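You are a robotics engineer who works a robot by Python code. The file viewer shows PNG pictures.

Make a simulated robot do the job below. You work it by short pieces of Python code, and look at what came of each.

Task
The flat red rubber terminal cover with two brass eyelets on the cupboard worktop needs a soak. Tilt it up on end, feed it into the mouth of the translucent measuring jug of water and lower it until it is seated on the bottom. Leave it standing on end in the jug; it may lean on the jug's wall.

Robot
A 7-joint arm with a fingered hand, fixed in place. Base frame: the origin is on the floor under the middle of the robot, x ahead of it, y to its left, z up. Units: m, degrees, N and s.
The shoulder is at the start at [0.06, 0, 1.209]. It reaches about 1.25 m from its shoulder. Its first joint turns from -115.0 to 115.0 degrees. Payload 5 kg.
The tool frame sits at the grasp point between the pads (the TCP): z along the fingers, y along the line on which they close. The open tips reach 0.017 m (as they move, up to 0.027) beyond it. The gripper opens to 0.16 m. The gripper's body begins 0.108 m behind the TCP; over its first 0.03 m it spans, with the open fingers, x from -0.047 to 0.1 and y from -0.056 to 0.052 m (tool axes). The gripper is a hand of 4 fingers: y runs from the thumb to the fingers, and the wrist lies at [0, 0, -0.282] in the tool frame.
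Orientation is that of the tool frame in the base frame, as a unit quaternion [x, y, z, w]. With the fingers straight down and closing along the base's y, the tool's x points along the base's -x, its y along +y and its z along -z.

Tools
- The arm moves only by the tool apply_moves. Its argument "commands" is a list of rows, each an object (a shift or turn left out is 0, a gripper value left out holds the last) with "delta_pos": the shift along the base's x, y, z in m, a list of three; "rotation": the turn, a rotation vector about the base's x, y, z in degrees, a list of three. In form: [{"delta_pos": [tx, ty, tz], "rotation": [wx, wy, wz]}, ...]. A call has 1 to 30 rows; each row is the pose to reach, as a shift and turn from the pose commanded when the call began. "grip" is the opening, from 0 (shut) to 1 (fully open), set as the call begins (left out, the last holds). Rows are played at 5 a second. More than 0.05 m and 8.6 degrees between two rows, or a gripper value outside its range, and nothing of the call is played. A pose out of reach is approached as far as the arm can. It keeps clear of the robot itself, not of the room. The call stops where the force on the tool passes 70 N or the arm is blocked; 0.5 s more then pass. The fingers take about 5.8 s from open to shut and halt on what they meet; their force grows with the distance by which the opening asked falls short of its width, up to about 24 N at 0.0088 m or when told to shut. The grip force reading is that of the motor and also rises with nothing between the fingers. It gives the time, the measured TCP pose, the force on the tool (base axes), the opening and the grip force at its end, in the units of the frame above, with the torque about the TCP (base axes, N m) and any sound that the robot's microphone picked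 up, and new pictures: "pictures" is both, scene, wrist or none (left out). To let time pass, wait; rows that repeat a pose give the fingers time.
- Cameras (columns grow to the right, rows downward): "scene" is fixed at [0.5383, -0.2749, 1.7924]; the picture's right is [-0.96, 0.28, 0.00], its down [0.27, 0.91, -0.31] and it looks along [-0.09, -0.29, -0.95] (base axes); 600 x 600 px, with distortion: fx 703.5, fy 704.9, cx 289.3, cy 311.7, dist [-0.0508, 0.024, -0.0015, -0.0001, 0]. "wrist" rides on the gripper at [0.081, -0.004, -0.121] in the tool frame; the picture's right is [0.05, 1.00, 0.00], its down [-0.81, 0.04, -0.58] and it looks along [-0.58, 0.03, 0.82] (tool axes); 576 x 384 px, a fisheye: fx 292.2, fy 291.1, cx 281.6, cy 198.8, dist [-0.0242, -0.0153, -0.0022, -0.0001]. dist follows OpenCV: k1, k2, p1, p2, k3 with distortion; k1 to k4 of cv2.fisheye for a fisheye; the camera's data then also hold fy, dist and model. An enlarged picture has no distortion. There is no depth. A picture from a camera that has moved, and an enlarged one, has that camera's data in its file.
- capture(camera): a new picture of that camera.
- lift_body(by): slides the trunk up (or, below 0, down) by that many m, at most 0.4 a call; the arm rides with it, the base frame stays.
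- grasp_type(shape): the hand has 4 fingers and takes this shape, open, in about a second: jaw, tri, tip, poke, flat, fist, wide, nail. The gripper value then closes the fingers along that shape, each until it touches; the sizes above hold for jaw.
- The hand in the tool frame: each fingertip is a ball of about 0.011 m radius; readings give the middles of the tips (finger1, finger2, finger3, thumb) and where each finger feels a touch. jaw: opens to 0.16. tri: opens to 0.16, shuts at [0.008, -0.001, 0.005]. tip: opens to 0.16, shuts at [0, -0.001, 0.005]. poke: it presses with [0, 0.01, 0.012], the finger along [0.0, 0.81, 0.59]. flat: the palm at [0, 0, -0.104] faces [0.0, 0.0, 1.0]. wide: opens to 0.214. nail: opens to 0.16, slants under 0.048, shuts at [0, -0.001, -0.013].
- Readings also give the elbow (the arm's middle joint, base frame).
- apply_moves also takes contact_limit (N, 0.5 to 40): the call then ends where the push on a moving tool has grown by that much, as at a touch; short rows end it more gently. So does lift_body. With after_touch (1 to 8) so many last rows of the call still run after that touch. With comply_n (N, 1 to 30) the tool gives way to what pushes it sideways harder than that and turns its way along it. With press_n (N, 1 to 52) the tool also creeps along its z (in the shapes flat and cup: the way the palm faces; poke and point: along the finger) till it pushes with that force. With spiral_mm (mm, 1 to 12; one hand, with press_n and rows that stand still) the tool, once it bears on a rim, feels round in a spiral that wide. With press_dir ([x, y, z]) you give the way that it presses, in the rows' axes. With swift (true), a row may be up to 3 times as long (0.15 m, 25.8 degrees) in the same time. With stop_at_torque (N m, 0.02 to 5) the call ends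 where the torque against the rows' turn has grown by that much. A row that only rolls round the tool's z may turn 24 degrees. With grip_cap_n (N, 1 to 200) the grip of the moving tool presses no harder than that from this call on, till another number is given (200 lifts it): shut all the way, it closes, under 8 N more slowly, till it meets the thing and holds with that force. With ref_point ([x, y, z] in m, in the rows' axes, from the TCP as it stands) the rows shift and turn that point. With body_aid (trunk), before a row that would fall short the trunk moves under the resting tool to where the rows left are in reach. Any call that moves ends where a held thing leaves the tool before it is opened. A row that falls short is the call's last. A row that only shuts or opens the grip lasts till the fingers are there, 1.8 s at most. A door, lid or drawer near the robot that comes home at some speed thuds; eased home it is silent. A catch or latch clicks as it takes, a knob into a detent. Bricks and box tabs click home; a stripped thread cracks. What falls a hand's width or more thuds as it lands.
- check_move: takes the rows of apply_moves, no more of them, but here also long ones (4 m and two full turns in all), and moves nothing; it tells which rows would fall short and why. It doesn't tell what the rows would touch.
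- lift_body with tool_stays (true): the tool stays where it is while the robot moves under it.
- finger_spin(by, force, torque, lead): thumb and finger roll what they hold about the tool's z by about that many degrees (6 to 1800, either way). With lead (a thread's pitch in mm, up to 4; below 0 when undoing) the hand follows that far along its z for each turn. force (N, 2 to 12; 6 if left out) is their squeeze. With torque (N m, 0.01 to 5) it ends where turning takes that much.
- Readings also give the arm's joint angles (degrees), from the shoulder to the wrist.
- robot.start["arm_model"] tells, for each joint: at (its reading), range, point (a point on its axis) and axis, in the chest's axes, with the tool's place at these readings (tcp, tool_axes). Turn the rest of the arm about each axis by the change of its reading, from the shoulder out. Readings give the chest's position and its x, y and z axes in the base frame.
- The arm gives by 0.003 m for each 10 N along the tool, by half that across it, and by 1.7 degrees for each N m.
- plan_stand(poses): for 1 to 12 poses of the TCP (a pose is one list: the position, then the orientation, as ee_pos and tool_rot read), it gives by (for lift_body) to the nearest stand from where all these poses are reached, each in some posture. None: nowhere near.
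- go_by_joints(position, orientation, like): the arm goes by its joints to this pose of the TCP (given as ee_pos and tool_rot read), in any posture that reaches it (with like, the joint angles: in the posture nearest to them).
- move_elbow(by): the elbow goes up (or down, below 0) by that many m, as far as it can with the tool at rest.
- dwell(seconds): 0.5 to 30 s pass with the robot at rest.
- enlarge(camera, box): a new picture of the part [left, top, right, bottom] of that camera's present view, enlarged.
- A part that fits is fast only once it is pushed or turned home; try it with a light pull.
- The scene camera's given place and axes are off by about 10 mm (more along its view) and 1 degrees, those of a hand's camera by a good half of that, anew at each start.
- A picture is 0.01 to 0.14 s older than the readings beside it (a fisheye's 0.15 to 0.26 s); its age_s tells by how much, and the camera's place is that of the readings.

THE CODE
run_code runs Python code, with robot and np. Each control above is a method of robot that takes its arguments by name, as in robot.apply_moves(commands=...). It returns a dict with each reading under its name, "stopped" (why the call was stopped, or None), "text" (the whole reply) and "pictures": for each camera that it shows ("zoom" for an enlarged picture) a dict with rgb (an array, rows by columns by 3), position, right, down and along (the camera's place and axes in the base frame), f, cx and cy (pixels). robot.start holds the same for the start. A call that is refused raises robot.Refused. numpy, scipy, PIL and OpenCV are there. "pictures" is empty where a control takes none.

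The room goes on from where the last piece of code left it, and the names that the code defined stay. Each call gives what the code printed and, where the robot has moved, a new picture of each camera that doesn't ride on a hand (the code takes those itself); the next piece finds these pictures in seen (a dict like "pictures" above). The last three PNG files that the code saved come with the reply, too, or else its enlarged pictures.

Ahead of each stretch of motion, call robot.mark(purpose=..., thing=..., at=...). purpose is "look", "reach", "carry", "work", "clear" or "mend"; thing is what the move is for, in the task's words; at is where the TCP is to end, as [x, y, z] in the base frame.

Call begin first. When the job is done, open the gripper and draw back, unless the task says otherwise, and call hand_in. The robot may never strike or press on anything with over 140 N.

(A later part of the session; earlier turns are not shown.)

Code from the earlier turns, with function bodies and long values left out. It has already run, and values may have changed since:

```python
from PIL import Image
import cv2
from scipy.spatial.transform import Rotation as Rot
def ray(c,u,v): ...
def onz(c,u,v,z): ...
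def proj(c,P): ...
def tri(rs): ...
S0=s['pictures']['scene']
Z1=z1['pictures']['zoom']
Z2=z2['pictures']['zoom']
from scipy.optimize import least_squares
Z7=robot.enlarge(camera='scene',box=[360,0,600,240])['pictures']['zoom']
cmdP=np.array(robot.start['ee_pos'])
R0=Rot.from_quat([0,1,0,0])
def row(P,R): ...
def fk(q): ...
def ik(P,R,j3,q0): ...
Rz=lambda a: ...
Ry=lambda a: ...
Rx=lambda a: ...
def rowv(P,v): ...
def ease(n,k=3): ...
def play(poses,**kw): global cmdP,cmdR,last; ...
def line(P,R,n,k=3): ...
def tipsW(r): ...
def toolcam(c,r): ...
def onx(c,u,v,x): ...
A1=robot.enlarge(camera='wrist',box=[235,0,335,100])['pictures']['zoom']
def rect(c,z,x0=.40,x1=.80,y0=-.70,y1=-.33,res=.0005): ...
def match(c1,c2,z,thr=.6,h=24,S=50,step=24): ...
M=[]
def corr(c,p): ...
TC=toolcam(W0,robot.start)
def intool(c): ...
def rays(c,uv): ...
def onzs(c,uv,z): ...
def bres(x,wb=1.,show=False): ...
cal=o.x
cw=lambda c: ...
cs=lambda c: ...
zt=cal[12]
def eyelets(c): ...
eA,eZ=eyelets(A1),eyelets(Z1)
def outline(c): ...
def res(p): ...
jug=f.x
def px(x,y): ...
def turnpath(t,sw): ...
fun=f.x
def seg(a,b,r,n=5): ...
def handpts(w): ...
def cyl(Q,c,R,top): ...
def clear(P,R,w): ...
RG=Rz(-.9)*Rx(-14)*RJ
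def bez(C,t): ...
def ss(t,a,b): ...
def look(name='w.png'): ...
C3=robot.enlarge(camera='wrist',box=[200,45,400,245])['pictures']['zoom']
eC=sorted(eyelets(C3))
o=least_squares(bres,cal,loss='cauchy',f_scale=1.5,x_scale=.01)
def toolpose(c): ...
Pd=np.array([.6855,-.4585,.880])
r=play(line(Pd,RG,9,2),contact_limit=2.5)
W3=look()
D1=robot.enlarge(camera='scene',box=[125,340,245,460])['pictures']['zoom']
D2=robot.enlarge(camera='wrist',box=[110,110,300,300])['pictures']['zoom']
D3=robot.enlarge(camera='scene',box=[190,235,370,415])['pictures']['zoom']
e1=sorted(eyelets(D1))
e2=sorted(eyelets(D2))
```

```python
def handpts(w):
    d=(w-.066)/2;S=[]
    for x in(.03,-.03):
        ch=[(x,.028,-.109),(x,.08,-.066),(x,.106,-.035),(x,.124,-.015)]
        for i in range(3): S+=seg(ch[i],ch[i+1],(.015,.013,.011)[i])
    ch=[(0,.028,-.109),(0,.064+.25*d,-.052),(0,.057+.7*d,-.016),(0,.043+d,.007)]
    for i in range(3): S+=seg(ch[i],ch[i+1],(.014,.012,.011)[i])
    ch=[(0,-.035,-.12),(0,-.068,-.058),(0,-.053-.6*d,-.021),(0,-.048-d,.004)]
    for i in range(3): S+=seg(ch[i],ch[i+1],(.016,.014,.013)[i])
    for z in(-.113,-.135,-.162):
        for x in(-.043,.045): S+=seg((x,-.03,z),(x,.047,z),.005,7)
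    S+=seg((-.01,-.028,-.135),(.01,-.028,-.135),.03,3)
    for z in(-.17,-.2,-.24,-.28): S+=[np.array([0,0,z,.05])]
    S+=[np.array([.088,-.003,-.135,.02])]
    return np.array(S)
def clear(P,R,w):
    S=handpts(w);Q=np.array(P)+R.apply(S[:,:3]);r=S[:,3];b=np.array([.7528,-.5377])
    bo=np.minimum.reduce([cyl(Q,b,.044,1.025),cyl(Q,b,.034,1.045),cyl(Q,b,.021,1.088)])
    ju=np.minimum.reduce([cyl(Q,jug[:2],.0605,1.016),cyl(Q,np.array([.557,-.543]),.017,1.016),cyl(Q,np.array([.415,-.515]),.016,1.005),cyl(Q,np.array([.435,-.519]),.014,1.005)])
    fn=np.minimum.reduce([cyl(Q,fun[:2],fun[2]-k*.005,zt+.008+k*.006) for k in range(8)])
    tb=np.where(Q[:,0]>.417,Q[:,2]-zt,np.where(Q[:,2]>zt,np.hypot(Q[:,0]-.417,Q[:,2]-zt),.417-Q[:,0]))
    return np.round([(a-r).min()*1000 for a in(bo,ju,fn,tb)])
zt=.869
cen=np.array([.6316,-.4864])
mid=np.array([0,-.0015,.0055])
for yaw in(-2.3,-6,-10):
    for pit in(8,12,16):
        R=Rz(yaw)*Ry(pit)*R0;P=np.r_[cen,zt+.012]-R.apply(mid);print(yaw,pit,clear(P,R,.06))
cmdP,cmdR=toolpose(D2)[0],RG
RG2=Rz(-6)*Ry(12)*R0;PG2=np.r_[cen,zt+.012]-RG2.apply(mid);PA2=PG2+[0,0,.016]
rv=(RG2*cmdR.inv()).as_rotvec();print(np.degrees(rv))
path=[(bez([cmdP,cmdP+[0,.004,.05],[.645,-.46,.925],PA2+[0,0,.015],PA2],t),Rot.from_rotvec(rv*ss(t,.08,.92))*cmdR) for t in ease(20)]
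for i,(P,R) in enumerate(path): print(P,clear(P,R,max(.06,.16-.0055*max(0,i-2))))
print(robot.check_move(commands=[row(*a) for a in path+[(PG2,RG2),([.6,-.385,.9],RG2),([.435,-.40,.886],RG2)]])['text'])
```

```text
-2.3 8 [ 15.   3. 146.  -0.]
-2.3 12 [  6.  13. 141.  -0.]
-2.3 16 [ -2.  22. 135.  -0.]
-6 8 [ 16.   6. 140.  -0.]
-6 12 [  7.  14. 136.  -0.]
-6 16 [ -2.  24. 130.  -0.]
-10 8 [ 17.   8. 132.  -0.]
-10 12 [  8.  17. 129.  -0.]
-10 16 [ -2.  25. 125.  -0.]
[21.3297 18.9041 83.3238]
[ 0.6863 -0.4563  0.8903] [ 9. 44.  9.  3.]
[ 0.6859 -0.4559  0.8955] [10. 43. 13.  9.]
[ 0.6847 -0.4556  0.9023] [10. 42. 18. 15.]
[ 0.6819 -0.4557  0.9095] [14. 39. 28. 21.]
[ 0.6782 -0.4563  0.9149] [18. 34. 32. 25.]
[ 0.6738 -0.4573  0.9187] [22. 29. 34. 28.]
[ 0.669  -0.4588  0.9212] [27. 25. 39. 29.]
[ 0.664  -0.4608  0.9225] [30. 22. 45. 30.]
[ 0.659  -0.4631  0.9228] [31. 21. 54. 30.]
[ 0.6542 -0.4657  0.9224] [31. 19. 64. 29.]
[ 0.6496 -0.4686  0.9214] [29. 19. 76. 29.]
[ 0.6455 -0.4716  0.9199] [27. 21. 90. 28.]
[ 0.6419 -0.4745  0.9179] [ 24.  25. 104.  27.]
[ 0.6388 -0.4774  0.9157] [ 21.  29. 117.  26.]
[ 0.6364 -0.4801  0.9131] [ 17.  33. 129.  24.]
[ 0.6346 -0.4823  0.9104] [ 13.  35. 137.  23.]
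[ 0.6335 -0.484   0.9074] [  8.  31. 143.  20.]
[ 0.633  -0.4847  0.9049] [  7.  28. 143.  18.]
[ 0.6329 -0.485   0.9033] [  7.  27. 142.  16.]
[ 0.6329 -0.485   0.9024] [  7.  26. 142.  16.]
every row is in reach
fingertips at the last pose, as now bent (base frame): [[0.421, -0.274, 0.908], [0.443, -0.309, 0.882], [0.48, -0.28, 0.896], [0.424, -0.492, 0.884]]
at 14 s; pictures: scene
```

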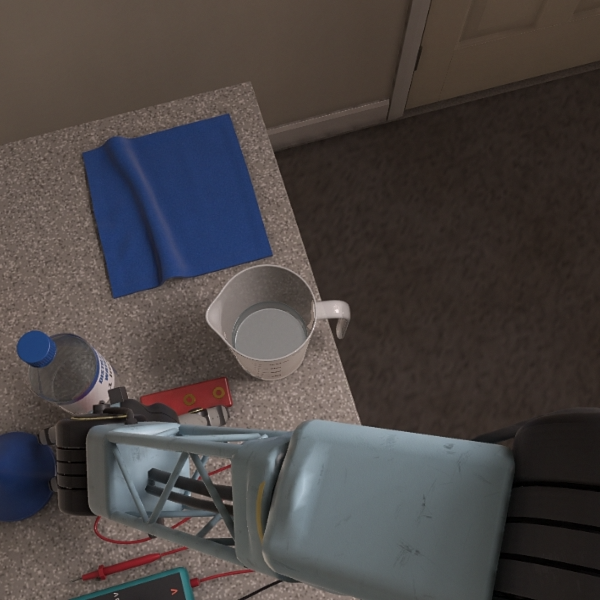

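```python
cmdP=np.array([.6856,-.4566,.8875])
RG2=Rz(-3.5)*Ry(10.5)*R0;PG2=np.r_[cen,zt+.012]-RG2.apply(mid);PA2=PG2+[0,0,.014]
rv=(RG2*cmdR.inv()).as_rotvec()
path=[(bez([cmdP,cmdP+[0,.004,.055],[.645,-.46,.925],PA2+[0,0,.015],PA2],t),Rot.from_rotvec(rv*ss(t,.08,.92))*cmdR) for t in ease(20,2)]
robot.mark(purpose='mend',thing='red rubber terminal cover',at=PA2.tolist())
r=play(path,grip=.36)
W4=look();print(toolpose(W4)[0],cmdP)
E1=robot.enlarge(camera='wrist',box=[170,50,390,330])['pictures']['zoom'];Image.fromarray(E1['rgb']).save('e1.png')
print([onz(cw(E1),*e,.8785) for e in eyelets(E1)],tipsW(r))
```

```text
time: 18.1
ee_pos: [0.6337, -0.4859, 0.9011]
tool_rot: [0.033, 0.995, 0.005, -0.09]
ft_force: [-0.3, -0.3, -0.3]
torque: [0.01, 0.03, 0.01]
grip_width: 0.0582
grip_force: 0.0
shape: tip
fingertips: [[0.03, 0.1256, -0.0149], [-0.0001, 0.0378, 0.0058], [-0.0297, 0.1249, -0.0147], [-0.0007, -0.0421, 0.0042]]
joint angles: [55.7, 58.0, 29.3, 79.6, -34.9, 61.0, -102.2]
elbow: [0.327, -0.3548, 1.4414]
joints allow a turn about the tool's z of: [330.0, -80.0]
trunk travel left (down, up): [-0.564, 0.426]
chest position: [0.0, -0.0008, 1.2083]
chest axes: [[1.0, 0.0, -0.0001], [0.0, 1.0, 0.0004], [0.0001, -0.0004, 1.0]]
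[ 0.6337 -0.485   0.9003] [ 0.6327 -0.485   0.9004]
[array([ 0.5867, -0.4875,  0.8785]), array([ 0.626 , -0.4892,  0.8785])] [[ 0.6153 -0.3589  0.9216]
 [ 0.6353 -0.4481  0.8955]
 [ 0.6738 -0.3634  0.9107]
 [ 0.6308 -0.5279  0.8967]]
at 18 s; pictures: scene, w.png, e1.png
```

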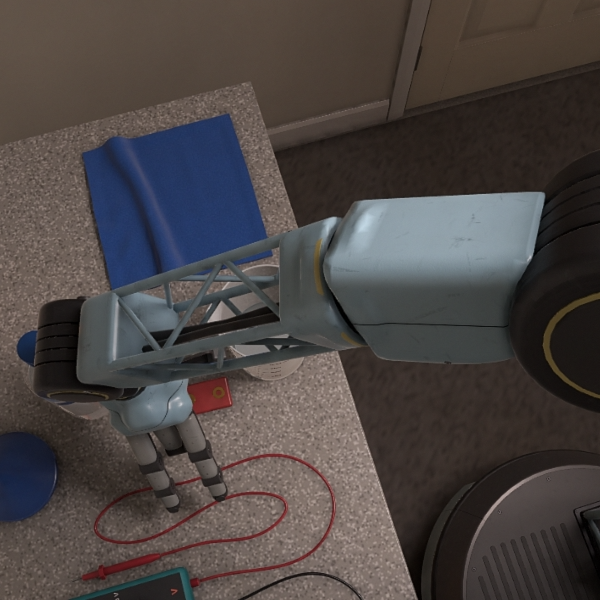

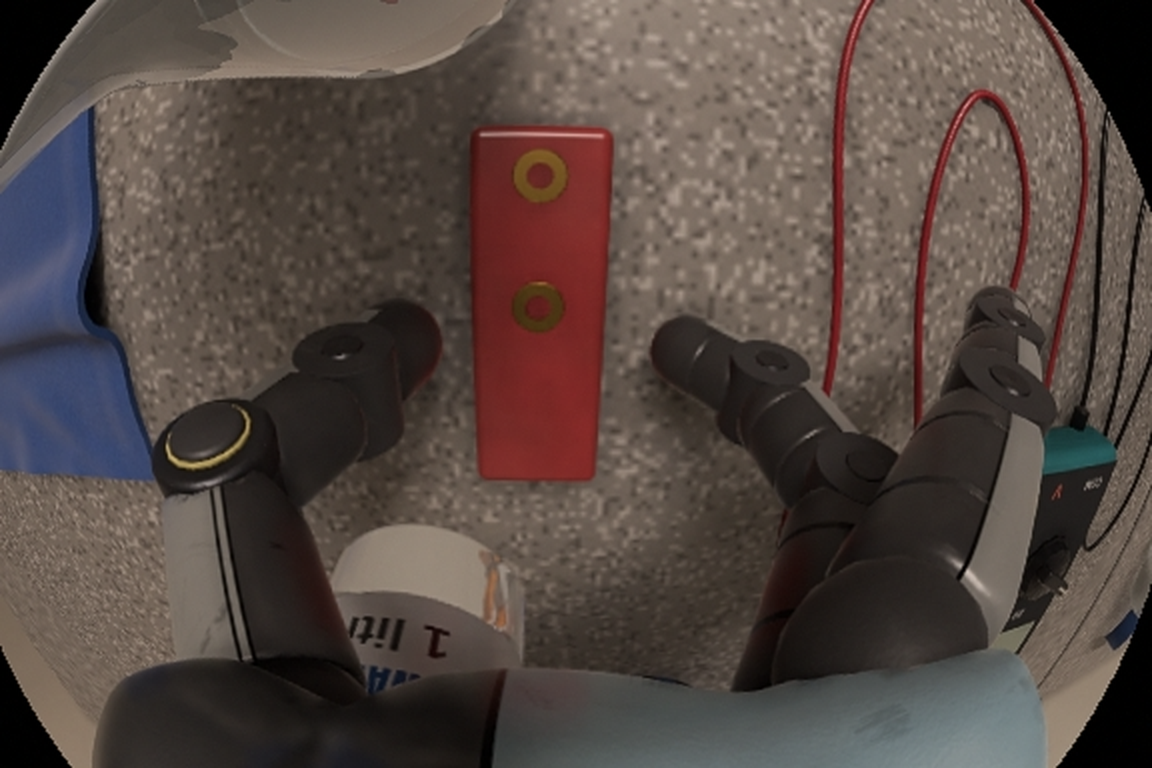

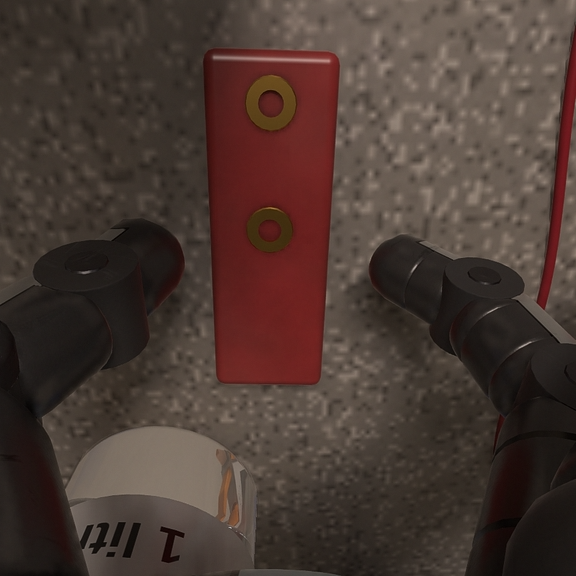

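```python
Pd=np.array([.6305,-.4865,.881])
robot.mark(purpose='reach',thing='red rubber terminal cover',at=[.6305,-.4865,.886])
r=play(line(Pd,RG2,7,1),contact_limit=2.5)
print(tipsW(r));W5=look();print(toolpose(W5)[0])
```

```text
time: 19.8
ee_pos: [0.6308, -0.4865, 0.8896]
tool_rot: [0.032, 0.995, 0.004, -0.09]
ft_force: [0.4, -0.5, 0.8]
torque: [-0.03, -0.02, 0.0]
grip_width: 0.0578
grip_force: 0.0
shape: tip
fingertips: [[0.03, 0.1256, -0.0149], [-0.0001, 0.0378, 0.0058], [-0.0297, 0.1249, -0.0147], [-0.0007, -0.0421, 0.0042]]
touch: [-, -, -, [-0.0086, -0.047, 0.0181]]
joint angles: [55.6, 58.7, 28.8, 79.7, -35.2, 60.1, -102.0]
elbow: [0.3313, -0.3549, 1.4336]
joints allow a turn about the tool's z of: [330.0, -80.0]
trunk travel left (down, up): [-0.564, 0.426]
chest position: [0.0, -0.0006, 1.2083]
chest axes: [[1.0, 0.0, -0.0001], [0.0, 1.0, 0.0002], [0.0001, -0.0002, 1.0]]
stopped in row 6: the force on the tool changed by as much as was asked; the commanded pose now lies on the row's line, as far along as the tool got
[[ 0.6121 -0.3595  0.9099]
 [ 0.6323 -0.4487  0.884 ]
 [ 0.6706 -0.3639  0.899 ]
 [ 0.628  -0.5285  0.8852]]
[ 0.6309 -0.4876  0.8881]
at 20 s; pictures: scene, w.png
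```

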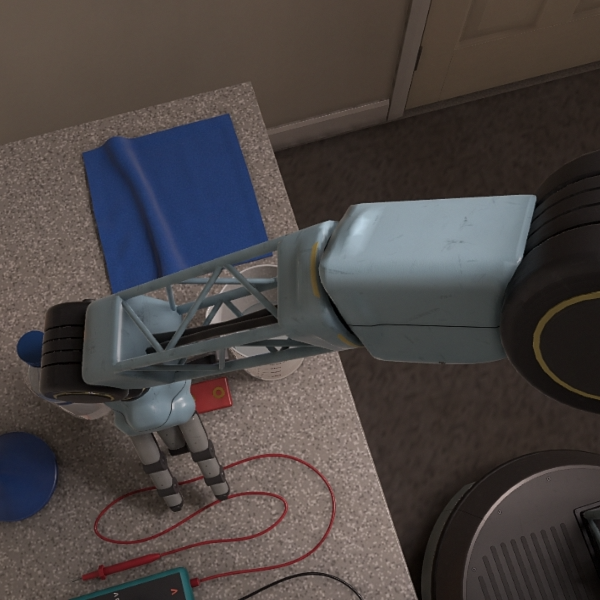

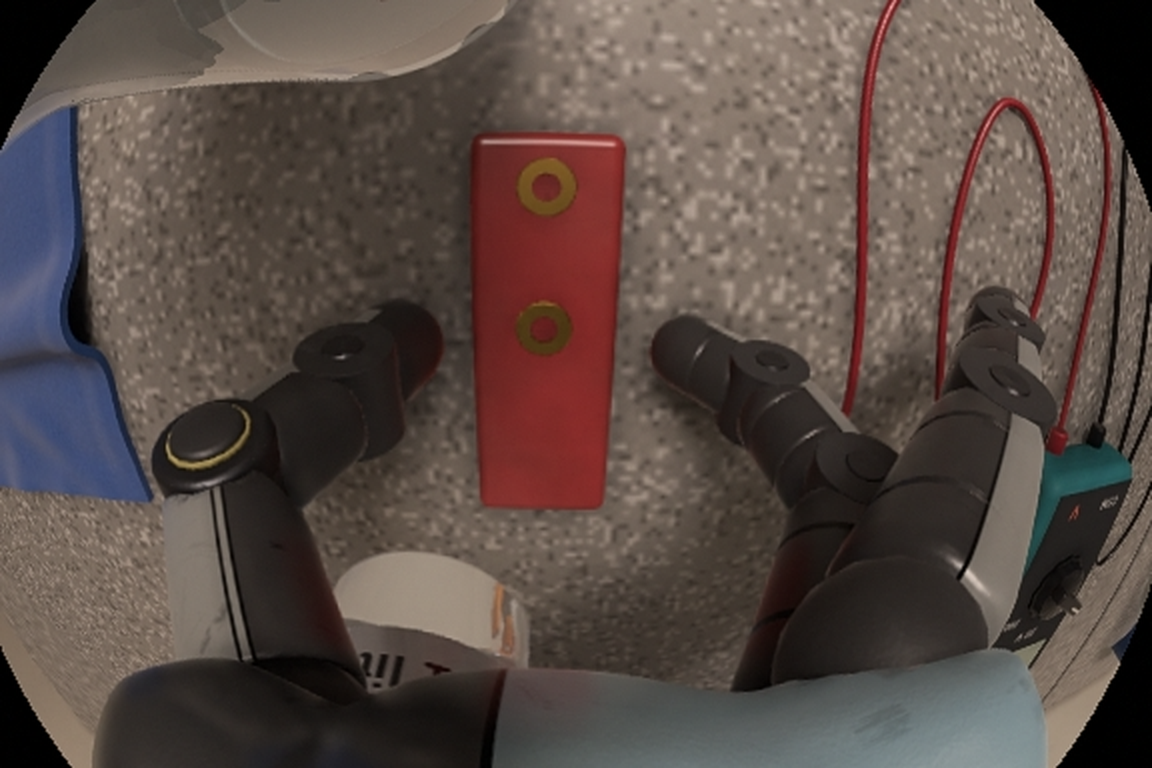

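```python
cmdP=np.array([.6312,-.486,.888]);cmdR=RG2
r=play([(cmdP,cmdR)],grip=0,grip_cap_n=8)
W5=look();print(toolpose(W5)[0])
E2=robot.enlarge(camera='wrist',box=[190,100,360,270])['pictures']['zoom'];Image.fromarray(E2['rgb']).save('e2.png')
```

```text
time: 21.7
ee_pos: [0.6311, -0.486, 0.89]
tool_rot: [0.032, 0.995, 0.004, -0.09]
ft_force: [0.0, -0.7, 1.7]
mean force: [-0.09, -0.54, 1.53]
torque: [-0.07, 0.0, 0.03]
grip_width: 0.0347
grip_force: 4.9
shape: tip
fingertips: [[0.0299, 0.1169, -0.009], [-0.0001, 0.0258, 0.0057], [-0.0305, 0.1166, -0.0083], [-0.0005, -0.0298, 0.0039]]
touch: [-, [-0.001, 0.02, 0.0114], -, [-0.0032, -0.0253, 0.0131]]
joint angles: [55.5, 58.7, 28.8, 79.7, -35.2, 60.1, -102.0]
elbow: [0.3306, -0.3549, 1.4381]
joints allow a turn about the tool's z of: [330.0, -80.0]
trunk travel left (down, up): [-0.564, 0.426]
chest position: [-0.0001, -0.0006, 1.2083]
chest axes: [[1.0, 0.0, 0.0], [0.0, 1.0, 0.0002], [0.0, -0.0002, 1.0]]
[ 0.6311 -0.4872  0.8885]
at 22 s; pictures: scene, w.png, e2.png
```

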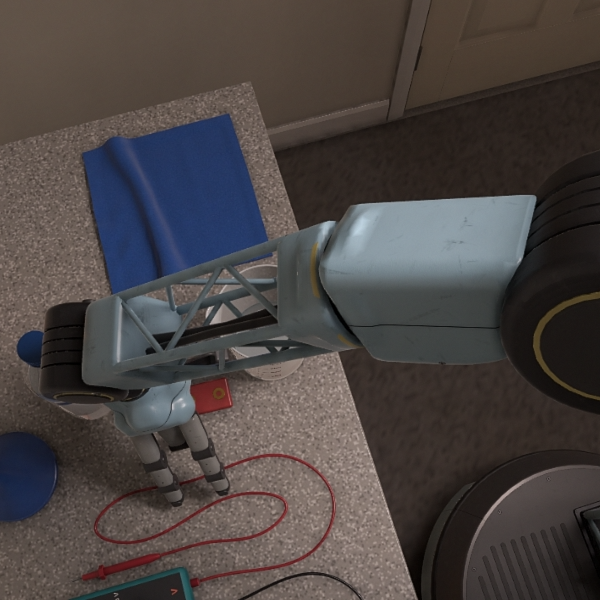

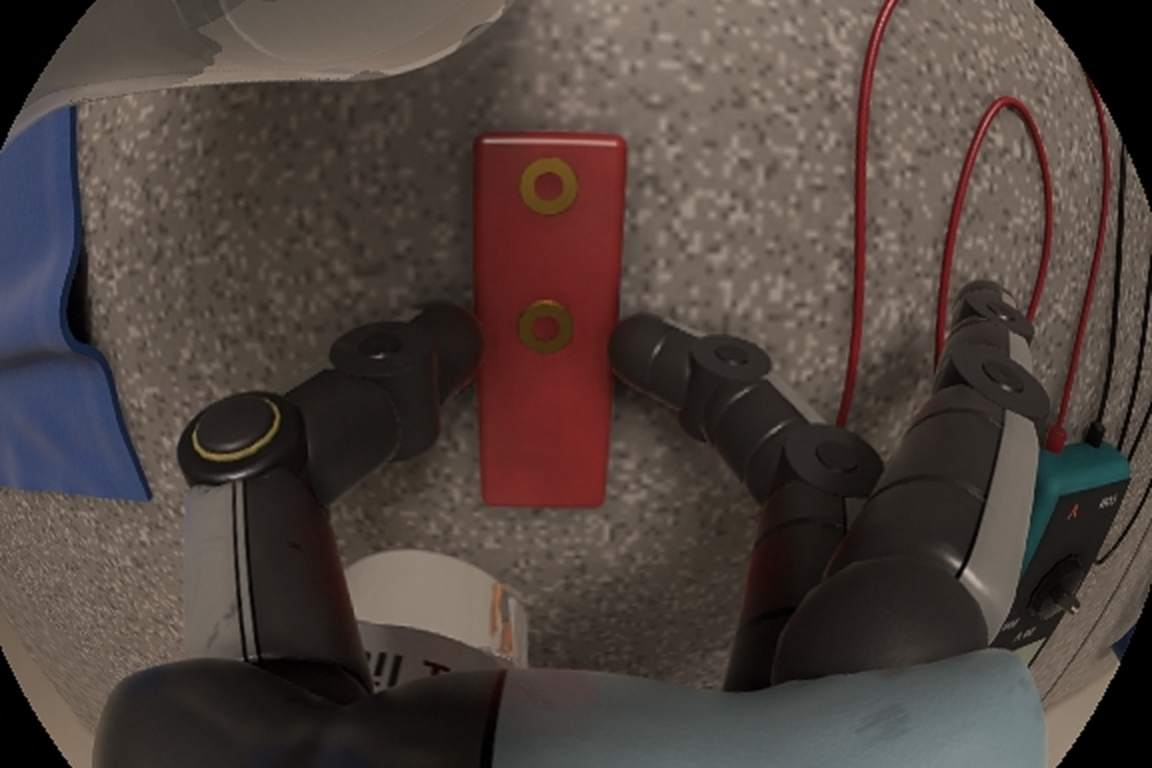

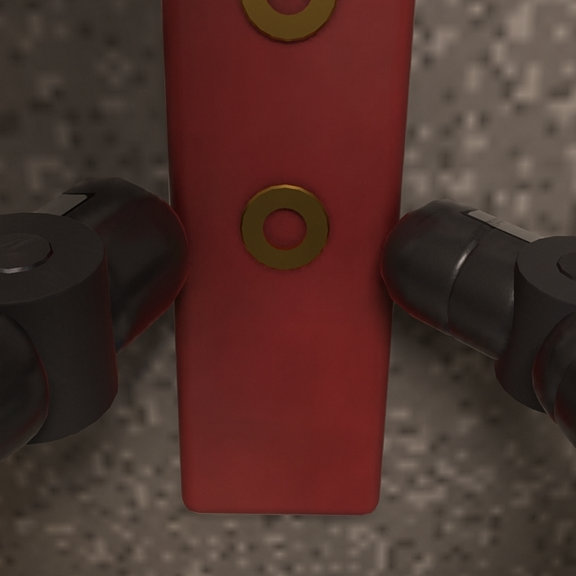

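```python
robot.mark(purpose='carry',thing='red rubber terminal cover',at=[.436,-.402,.889])
r=play(line(cmdP+[0,0.002,.013],RG2,4,1))
W6=look();print(toolpose(W6)[0])
E3=robot.enlarge(camera='wrist',box=[190,100,360,270])['pictures']['zoom'];Image.fromarray(E3['rgb']).save('e2.png')
```

```text
time: 22.7
ee_pos: [0.6316, -0.484, 0.9003]
tool_rot: [0.033, 0.995, 0.005, -0.09]
ft_force: [-0.5, -0.4, -0.7]
torque: [0.01, -0.04, 0.01]
grip_width: 0.0213
grip_force: 0.1
shape: tip
fingertips: [[0.0297, 0.1039, -0.0006], [-0.0002, 0.015, 0.0039], [-0.0299, 0.1044, -0.0004], [0.0, -0.0201, 0.0033]]
joint angles: [55.6, 57.8, 29.1, 80.1, -34.8, 60.6, -102.1]
elbow: [0.328, -0.3533, 1.4455]
joints allow a turn about the tool's z of: [330.0, -80.0]
trunk travel left (down, up): [-0.564, 0.426]
chest position: [0.0, -0.0005, 1.2083]
chest axes: [[1.0, 0.0, -0.0001], [0.0, 1.0, 0.0001], [0.0001, -0.0001, 1.0]]
stopped in row 4: the held thing left the tool; the commanded pose is now the measured one
[ 0.6296 -0.4845  0.8993]
at 23 s; pictures: scene, w.png, e2.png
```

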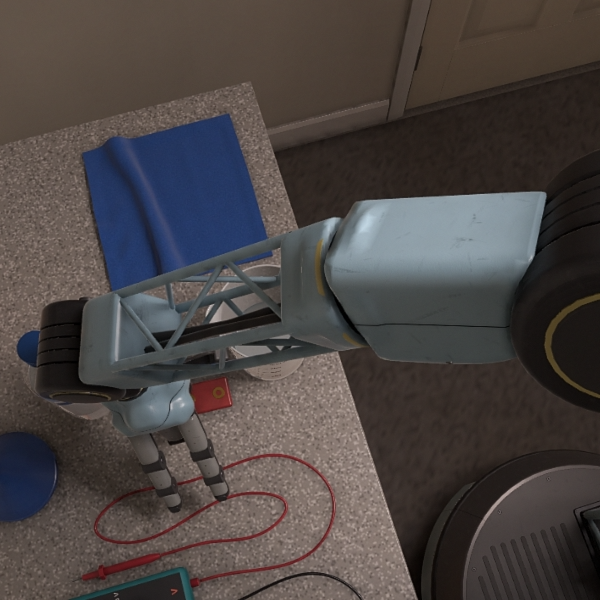

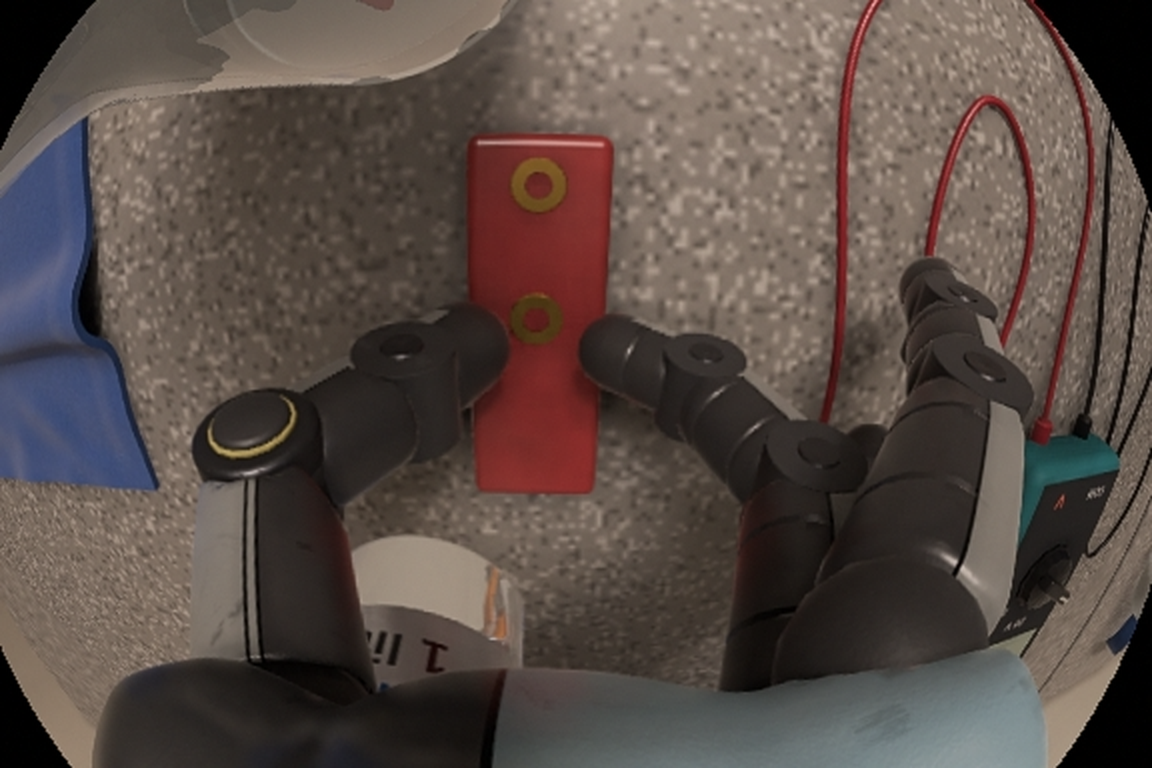

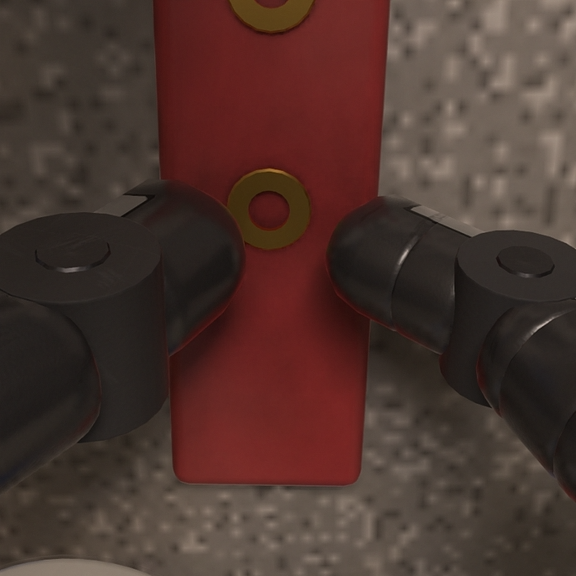

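```python
for pit in(4,7,10.5,13): print(pit,clear([.631,-.487,.873],Rz(-3.5)*Ry(pit)*R0,.05))
robot.mark(purpose='mend',thing='red rubber terminal cover',at=[.631,-.487,.874])
r=robot.grasp_type(shape='nail');print(r['text'])
P=np.array([.6305,-.4875,.897])
r=play(line(P,RG2,17,1),grip=.30,grip_cap_n=200)
W6=look();print(toolpose(W6)[0],tipsW(r))
E3=robot.enlarge(camera='wrist',box=[170,100,380,290])['pictures']['zoom'];Image.fromarray(E3['rgb']).save('e2.png')
```

```text
4 [ 23. -12. 145. -14.]
7 [ 15.  -7. 141. -14.]
10.5 [  5.   1. 137. -14.]
13 [ -1.   7. 134. -14.]
time: 24.3
ee_pos: [0.6317, -0.4841, 0.9004]
tool_rot: [0.033, 0.995, 0.005, -0.09]
ft_force: [0.1, -0.2, 0.1]
torque: [0.03, -0.01, -0.04]
grip_width: 0.1599
grip_force: 0.0
shape: nail
fingertips: [[0.0303, 0.124, -0.0136], [-0.0004, 0.0881, 0.0077], [-0.0298, 0.1234, -0.0142], [-0.0001, -0.0855, 0.0086]]
joint angles: [55.6, 57.8, 29.1, 80.0, -34.8, 60.7, -102.1]
elbow: [0.328, -0.3533, 1.4455]
trunk travel left (down, up): [-0.564, 0.426]
chest position: [-0.0001, -0.0005, 1.2083]
chest axes: [[1.0, 0.0, 0.0], [0.0, 1.0, 0.0], [0.0, 0.0, 1.0]]
time: 30.6
ee_pos: [0.6304, -0.4881, 0.897]
tool_rot: [0.029, 0.995, 0.002, -0.092]
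ft_force: [0.6, -0.4, 0.9]
torque: [-0.02, 0.0, 0.03]
grip_width: 0.0483
grip_force: 0.0
shape: nail
fingertips: [[0.0299, 0.1248, -0.0154], [-0.0001, 0.0351, -0.0117], [-0.0302, 0.1248, -0.0146], [-0.0008, -0.0373, -0.0152]]
joint angles: [55.5, 58.1, 28.8, 79.8, -35.1, 60.5, -102.4]
elbow: [0.3277, -0.3526, 1.4413]
joints allow a turn about the tool's z of: [330.0, -80.0]
trunk travel left (down, up): [-0.564, 0.426]
chest position: [0.0, -0.0006, 1.2083]
chest axes: [[1.0, 0.0, -0.0001], [0.0, 1.0, 0.0001], [0.0001, -0.0001, 1.0]]
[ 0.6295 -0.4875  0.8967] [[ 0.6111 -0.3619  0.9175]
 [ 0.6347 -0.4532  0.9084]
 [ 0.67   -0.3654  0.9056]
 [ 0.6318 -0.5255  0.9118]]
at 31 s; pictures: scene, w.png, e2.png
```

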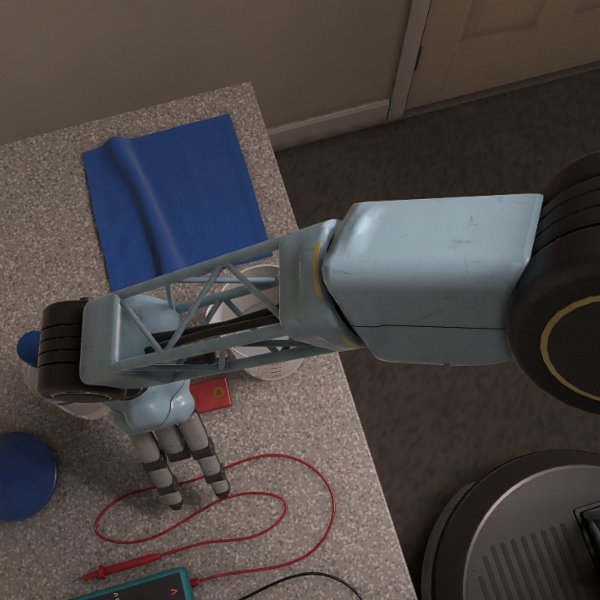

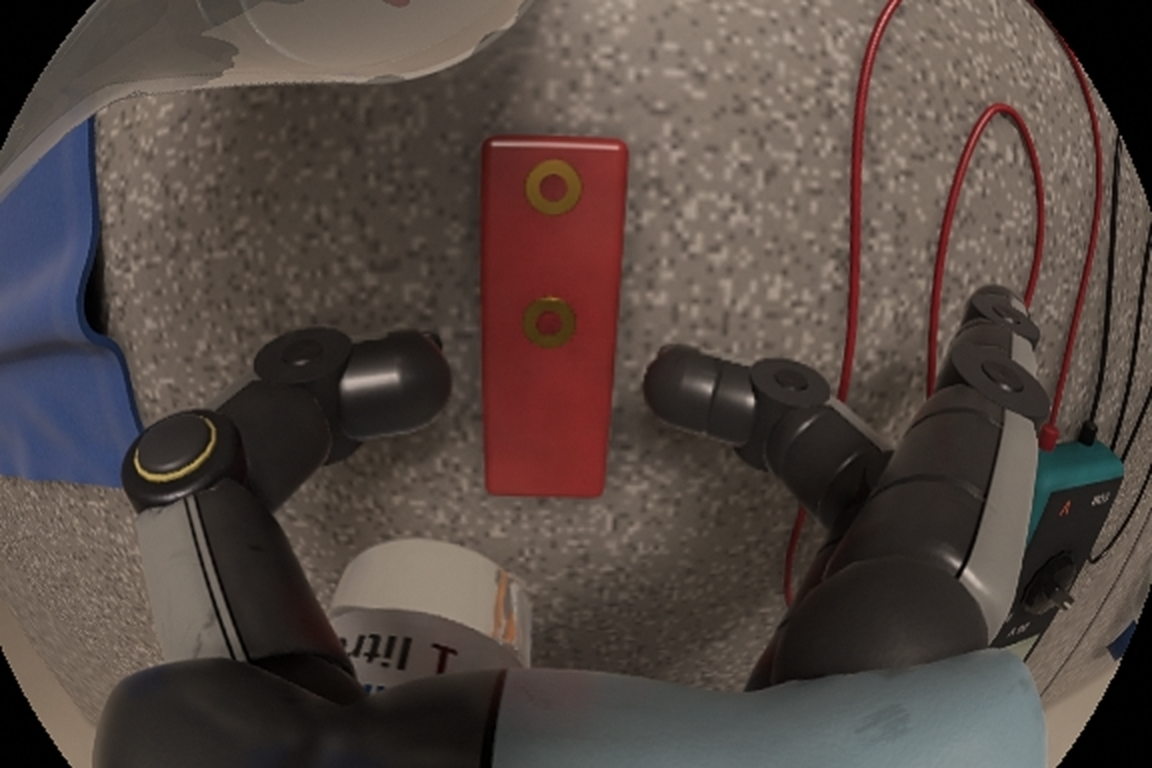

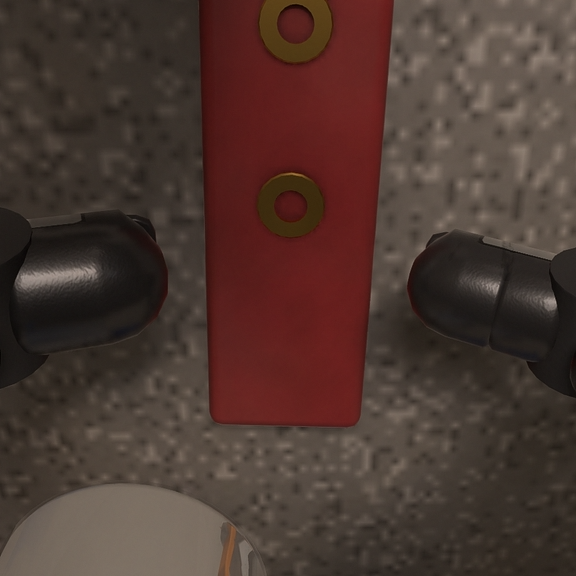

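```python
c=cw(W6);print(c['position'],cw(intool(W6))['position']);u,v=proj(cs(S0),c['position'])[0];print(u,v)
F1=robot.enlarge(camera='scene',box=[int(u-50),int(v-50),int(u+50),int(v+50)])['pictures']['zoom']
im=F1['rgb'].copy();cv2.circle(im,tuple(int(x) for x in proj(cs(F1),c['position'])[0]),4,(0,255,0),1);Image.fromarray(im).save('f1.png')
im=cv2.resize(W6['rgb'],None,fx=2,fy=2,interpolation=cv2.INTER_CUBIC)
for a in np.radians(np.arange(-20,70,5)):
    p=proj(c,[jug[0]+jug[3]*np.cos(a),jug[1]+jug[3]*np.sin(a),jug[2]])[0];cv2.circle(im,(int(p[0]*2),int(p[1]*2)),3,(0,255,0),1)
Image.fromarray(im).save('w.png')
p,d=ray(cs(Z7),392,164);X=p+d*(-.6138-p[1])/d[1];print('box in tool',R0.inv().apply(X-robot.start['ee_pos']))
print([onz(cw(E3),*e,.8785) for e in eyelets(E3)])
```

```text
[ 0.5725 -0.4861  1.0407] [ 0.0821 -0.002  -0.1313]
215.01454647427872 357.94342695352026
box in tool [-0.0561  0.     -0.1533]
[array([ 0.5873, -0.4869,  0.8785]), array([ 0.6256, -0.4886,  0.8785])]
at 31 s; pictures: f1.png, w.png
```

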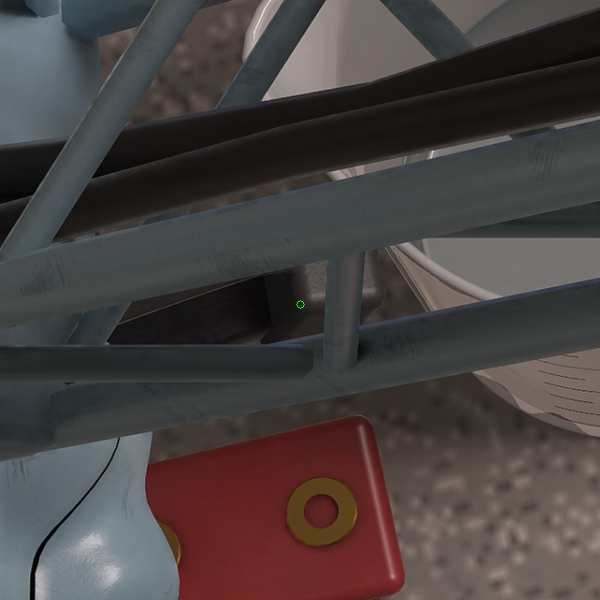

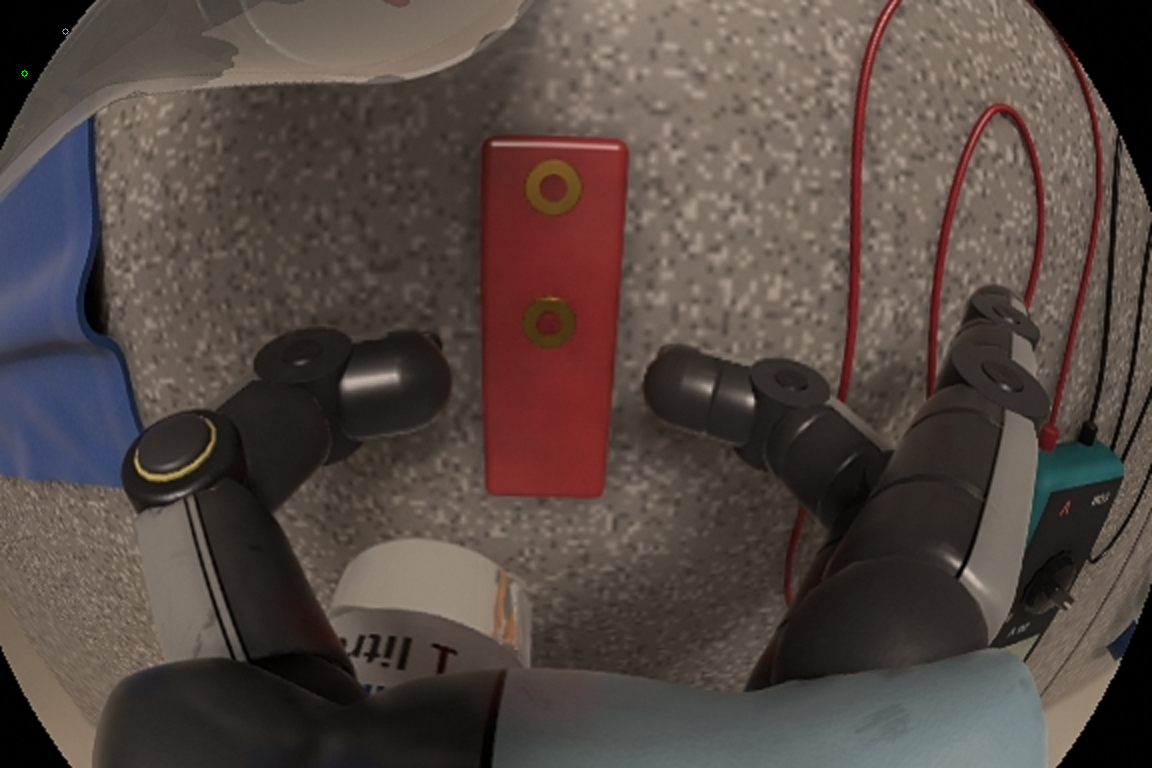

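```python
Pd=np.array([.631,-.4838,.868])
r=play([(np.array([.6308,-.4855,.893]),RG2),(np.array([.631,-.4842,.888]),RG2)]+[(np.array([.631,-.484,z]),RG2) for z in(.883,.879,.876,.874,.872,.870,.868)],contact_limit=2.5)
print(tipsW(r));W7=look();print(toolpose(W7)[0])
E3=robot.enlarge(camera='wrist',box=[170,100,380,290])['pictures']['zoom'];Image.fromarray(E3['rgb']).save('e2.png')
```

```text
time: 33.2
ee_pos: [0.6306, -0.484, 0.8704]
tool_rot: [0.029, 0.995, 0.003, -0.091]
ft_force: [-0.8, 0.2, 0.8]
torque: [0.11, -0.02, 0.04]
grip_width: 0.0484
grip_force: 0.0
shape: nail
fingertips: [[0.0299, 0.1248, -0.0154], [-0.0001, 0.0351, -0.0117], [-0.0302, 0.1248, -0.0146], [-0.0008, -0.0373, -0.0152]]
touch: [-, [-0.0062, 0.0285, -0.0013], [-0.0314, 0.1251, -0.0063], -]
joint angles: [55.0, 59.9, 28.0, 79.9, -35.6, 58.6, -101.8]
elbow: [0.335, -0.3575, 1.4262]
joints allow a turn about the tool's z of: [330.0, -80.0]
trunk travel left (down, up): [-0.564, 0.426]
chest position: [0.0, -0.0006, 1.2083]
chest axes: [[1.0, 0.0, 0.0], [0.0, 1.0, 0.0002], [0.0, -0.0002, 1.0]]
stopped in row 9: the force on the tool changed by as much as was asked; the commanded pose now lies on the row's line, as far along as the tool got
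[[ 0.6113 -0.3579  0.8911]
 [ 0.6349 -0.4491  0.8819]
 [ 0.6702 -0.3613  0.8794]
 [ 0.632  -0.5215  0.8852]]
[ 0.63   -0.4835  0.8699]
at 33 s; pictures: scene, w.png, e2.png
```

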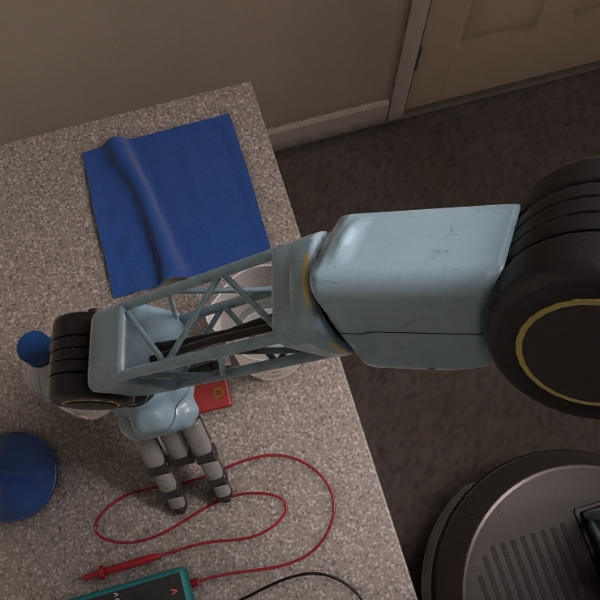

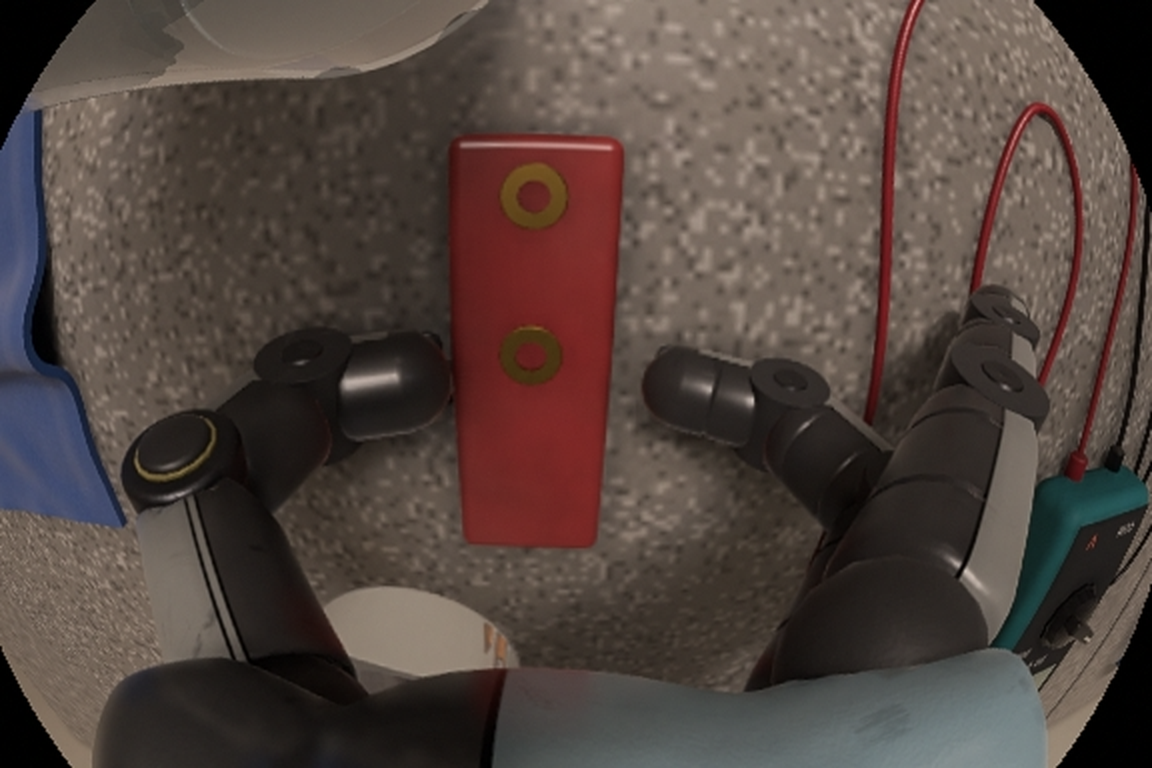

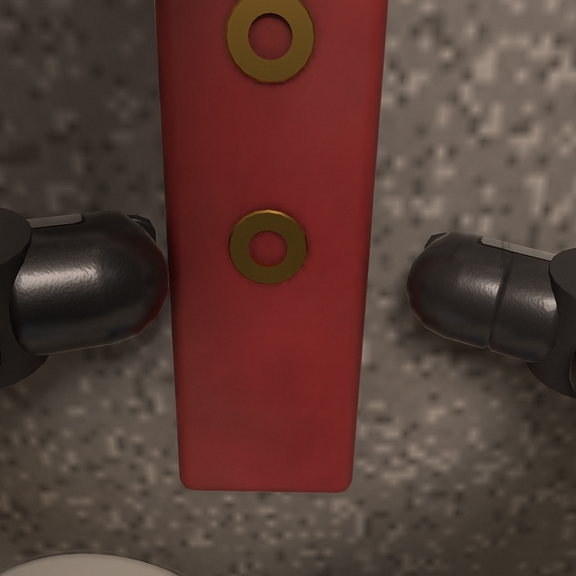

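```python
cmdP=np.array([.631,-.484,.870]);cmdR=RG2
r=play([(cmdP,cmdR)],grip=0,grip_cap_n=5)
W7=look();print(toolpose(W7)[0])
E3=robot.enlarge(camera='wrist',box=[170,100,380,290])['pictures']['zoom'];Image.fromarray(E3['rgb']).save('e2.png')
```

```text
time: 34.7
ee_pos: [0.6311, -0.4833, 0.8704]
tool_rot: [0.029, 0.996, 0.007, -0.089]
ft_force: [1.1, 1.7, 3.0]
mean force: [0.07, 0.37, 1.89]
torque: [0.44, -0.15, 0.03]
grip_width: 0.0351
grip_force: 5.2
shape: nail
fingertips: [[0.0306, 0.1126, -0.0046], [-0.0004, 0.0273, -0.0116], [-0.0302, 0.1224, -0.0129], [0.0004, -0.0317, -0.0141]]
touch: [-, [-0.0005, 0.0201, -0.0077], [-0.032, 0.1216, -0.0046], [-0.0011, -0.0223, -0.007]]
joint angles: [55.2, 59.9, 28.3, 79.8, -35.3, 58.7, -102.2]
elbow: [0.3321, -0.3604, 1.4265]
joints allow a turn about the tool's z of: [330.0, -80.0]
trunk travel left (down, up): [-0.564, 0.426]
chest position: [-0.0001, -0.0005, 1.2083]
chest axes: [[1.0, 0.0001, 0.0], [-0.0001, 1.0, 0.0], [0.0, 0.0, 1.0]]
[ 0.6303 -0.4831  0.8703]
at 35 s; pictures: scene, w.png, e2.png
```

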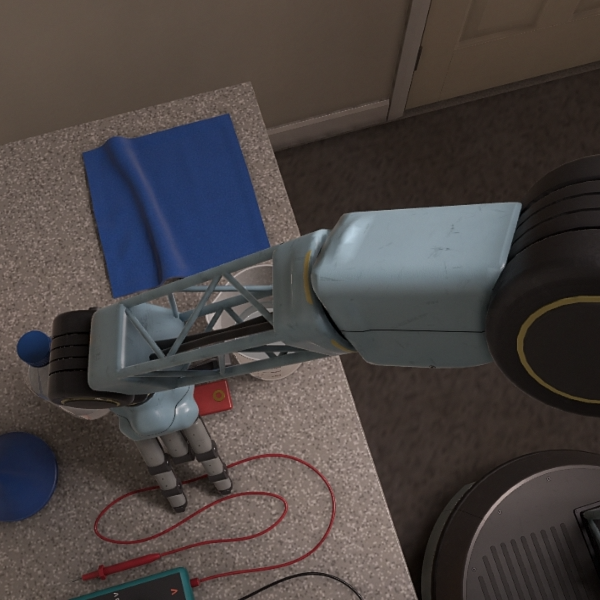

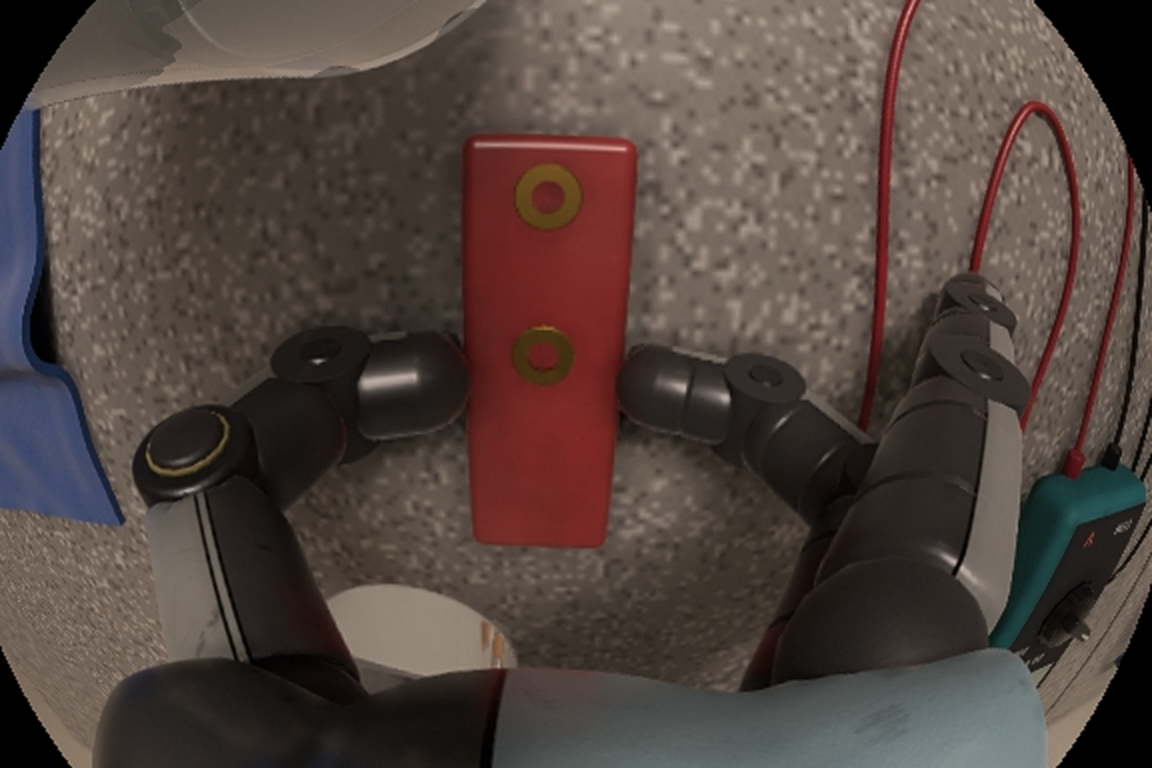

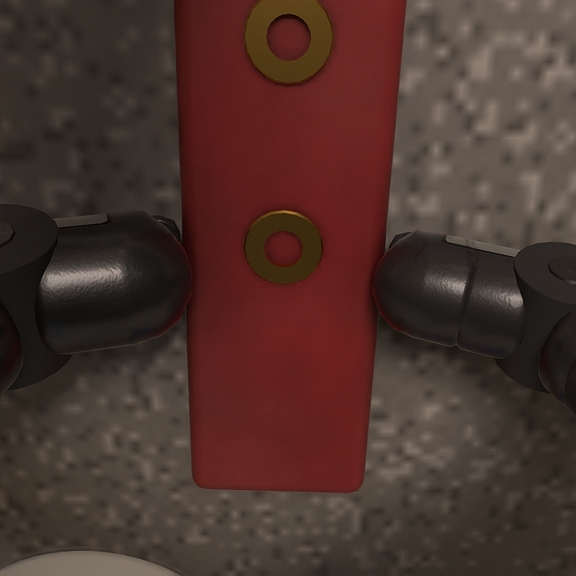

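```python
robot.mark(purpose='carry',thing='red rubber terminal cover',at=[.436,-.402,.871])
r=play(line(cmdP+[0,0.001,.022],RG2,5,2))
W8=look();print(toolpose(W8)[0],tipsW(r))
E3=robot.enlarge(camera='wrist',box=[170,100,380,290])['pictures']['zoom'];Image.fromarray(E3['rgb']).save('e2.png')
```

```text
time: 36.4
ee_pos: [0.6312, -0.4833, 0.8902]
tool_rot: [0.029, 0.995, 0.001, -0.092]
ft_force: [0.2, -0.1, -0.2]
torque: [0.01, 0.04, 0.0]
grip_width: 0.0346
grip_force: 4.8
shape: nail
fingertips: [[0.0298, 0.0994, 0.0011], [-0.0001, 0.0275, -0.0102], [-0.0305, 0.104, -0.0001], [0.0004, -0.0317, -0.0141]]
touch: [-, [-0.0012, 0.0204, -0.0075], -, [-0.0007, -0.0218, -0.0065]]
joint angles: [55.1, 58.2, 28.3, 80.3, -35.0, 59.7, -102.0]
elbow: [0.3302, -0.356, 1.4397]
joints allow a turn about the tool's z of: [330.0, -80.0]
trunk travel left (down, up): [-0.564, 0.426]
chest position: [0.0, -0.0006, 1.2083]
chest axes: [[1.0, 0.0, -0.0001], [0.0, 1.0, 0.0002], [0.0001, -0.0002, 1.0]]
[ 0.6304 -0.4829  0.8901] [[ 0.6075 -0.3823  0.8942]
 [ 0.6348 -0.4559  0.9001]
 [ 0.6672 -0.3812  0.8844]
 [ 0.6316 -0.515   0.9042]]
at 36 s; pictures: scene, w.png, e2.png
```

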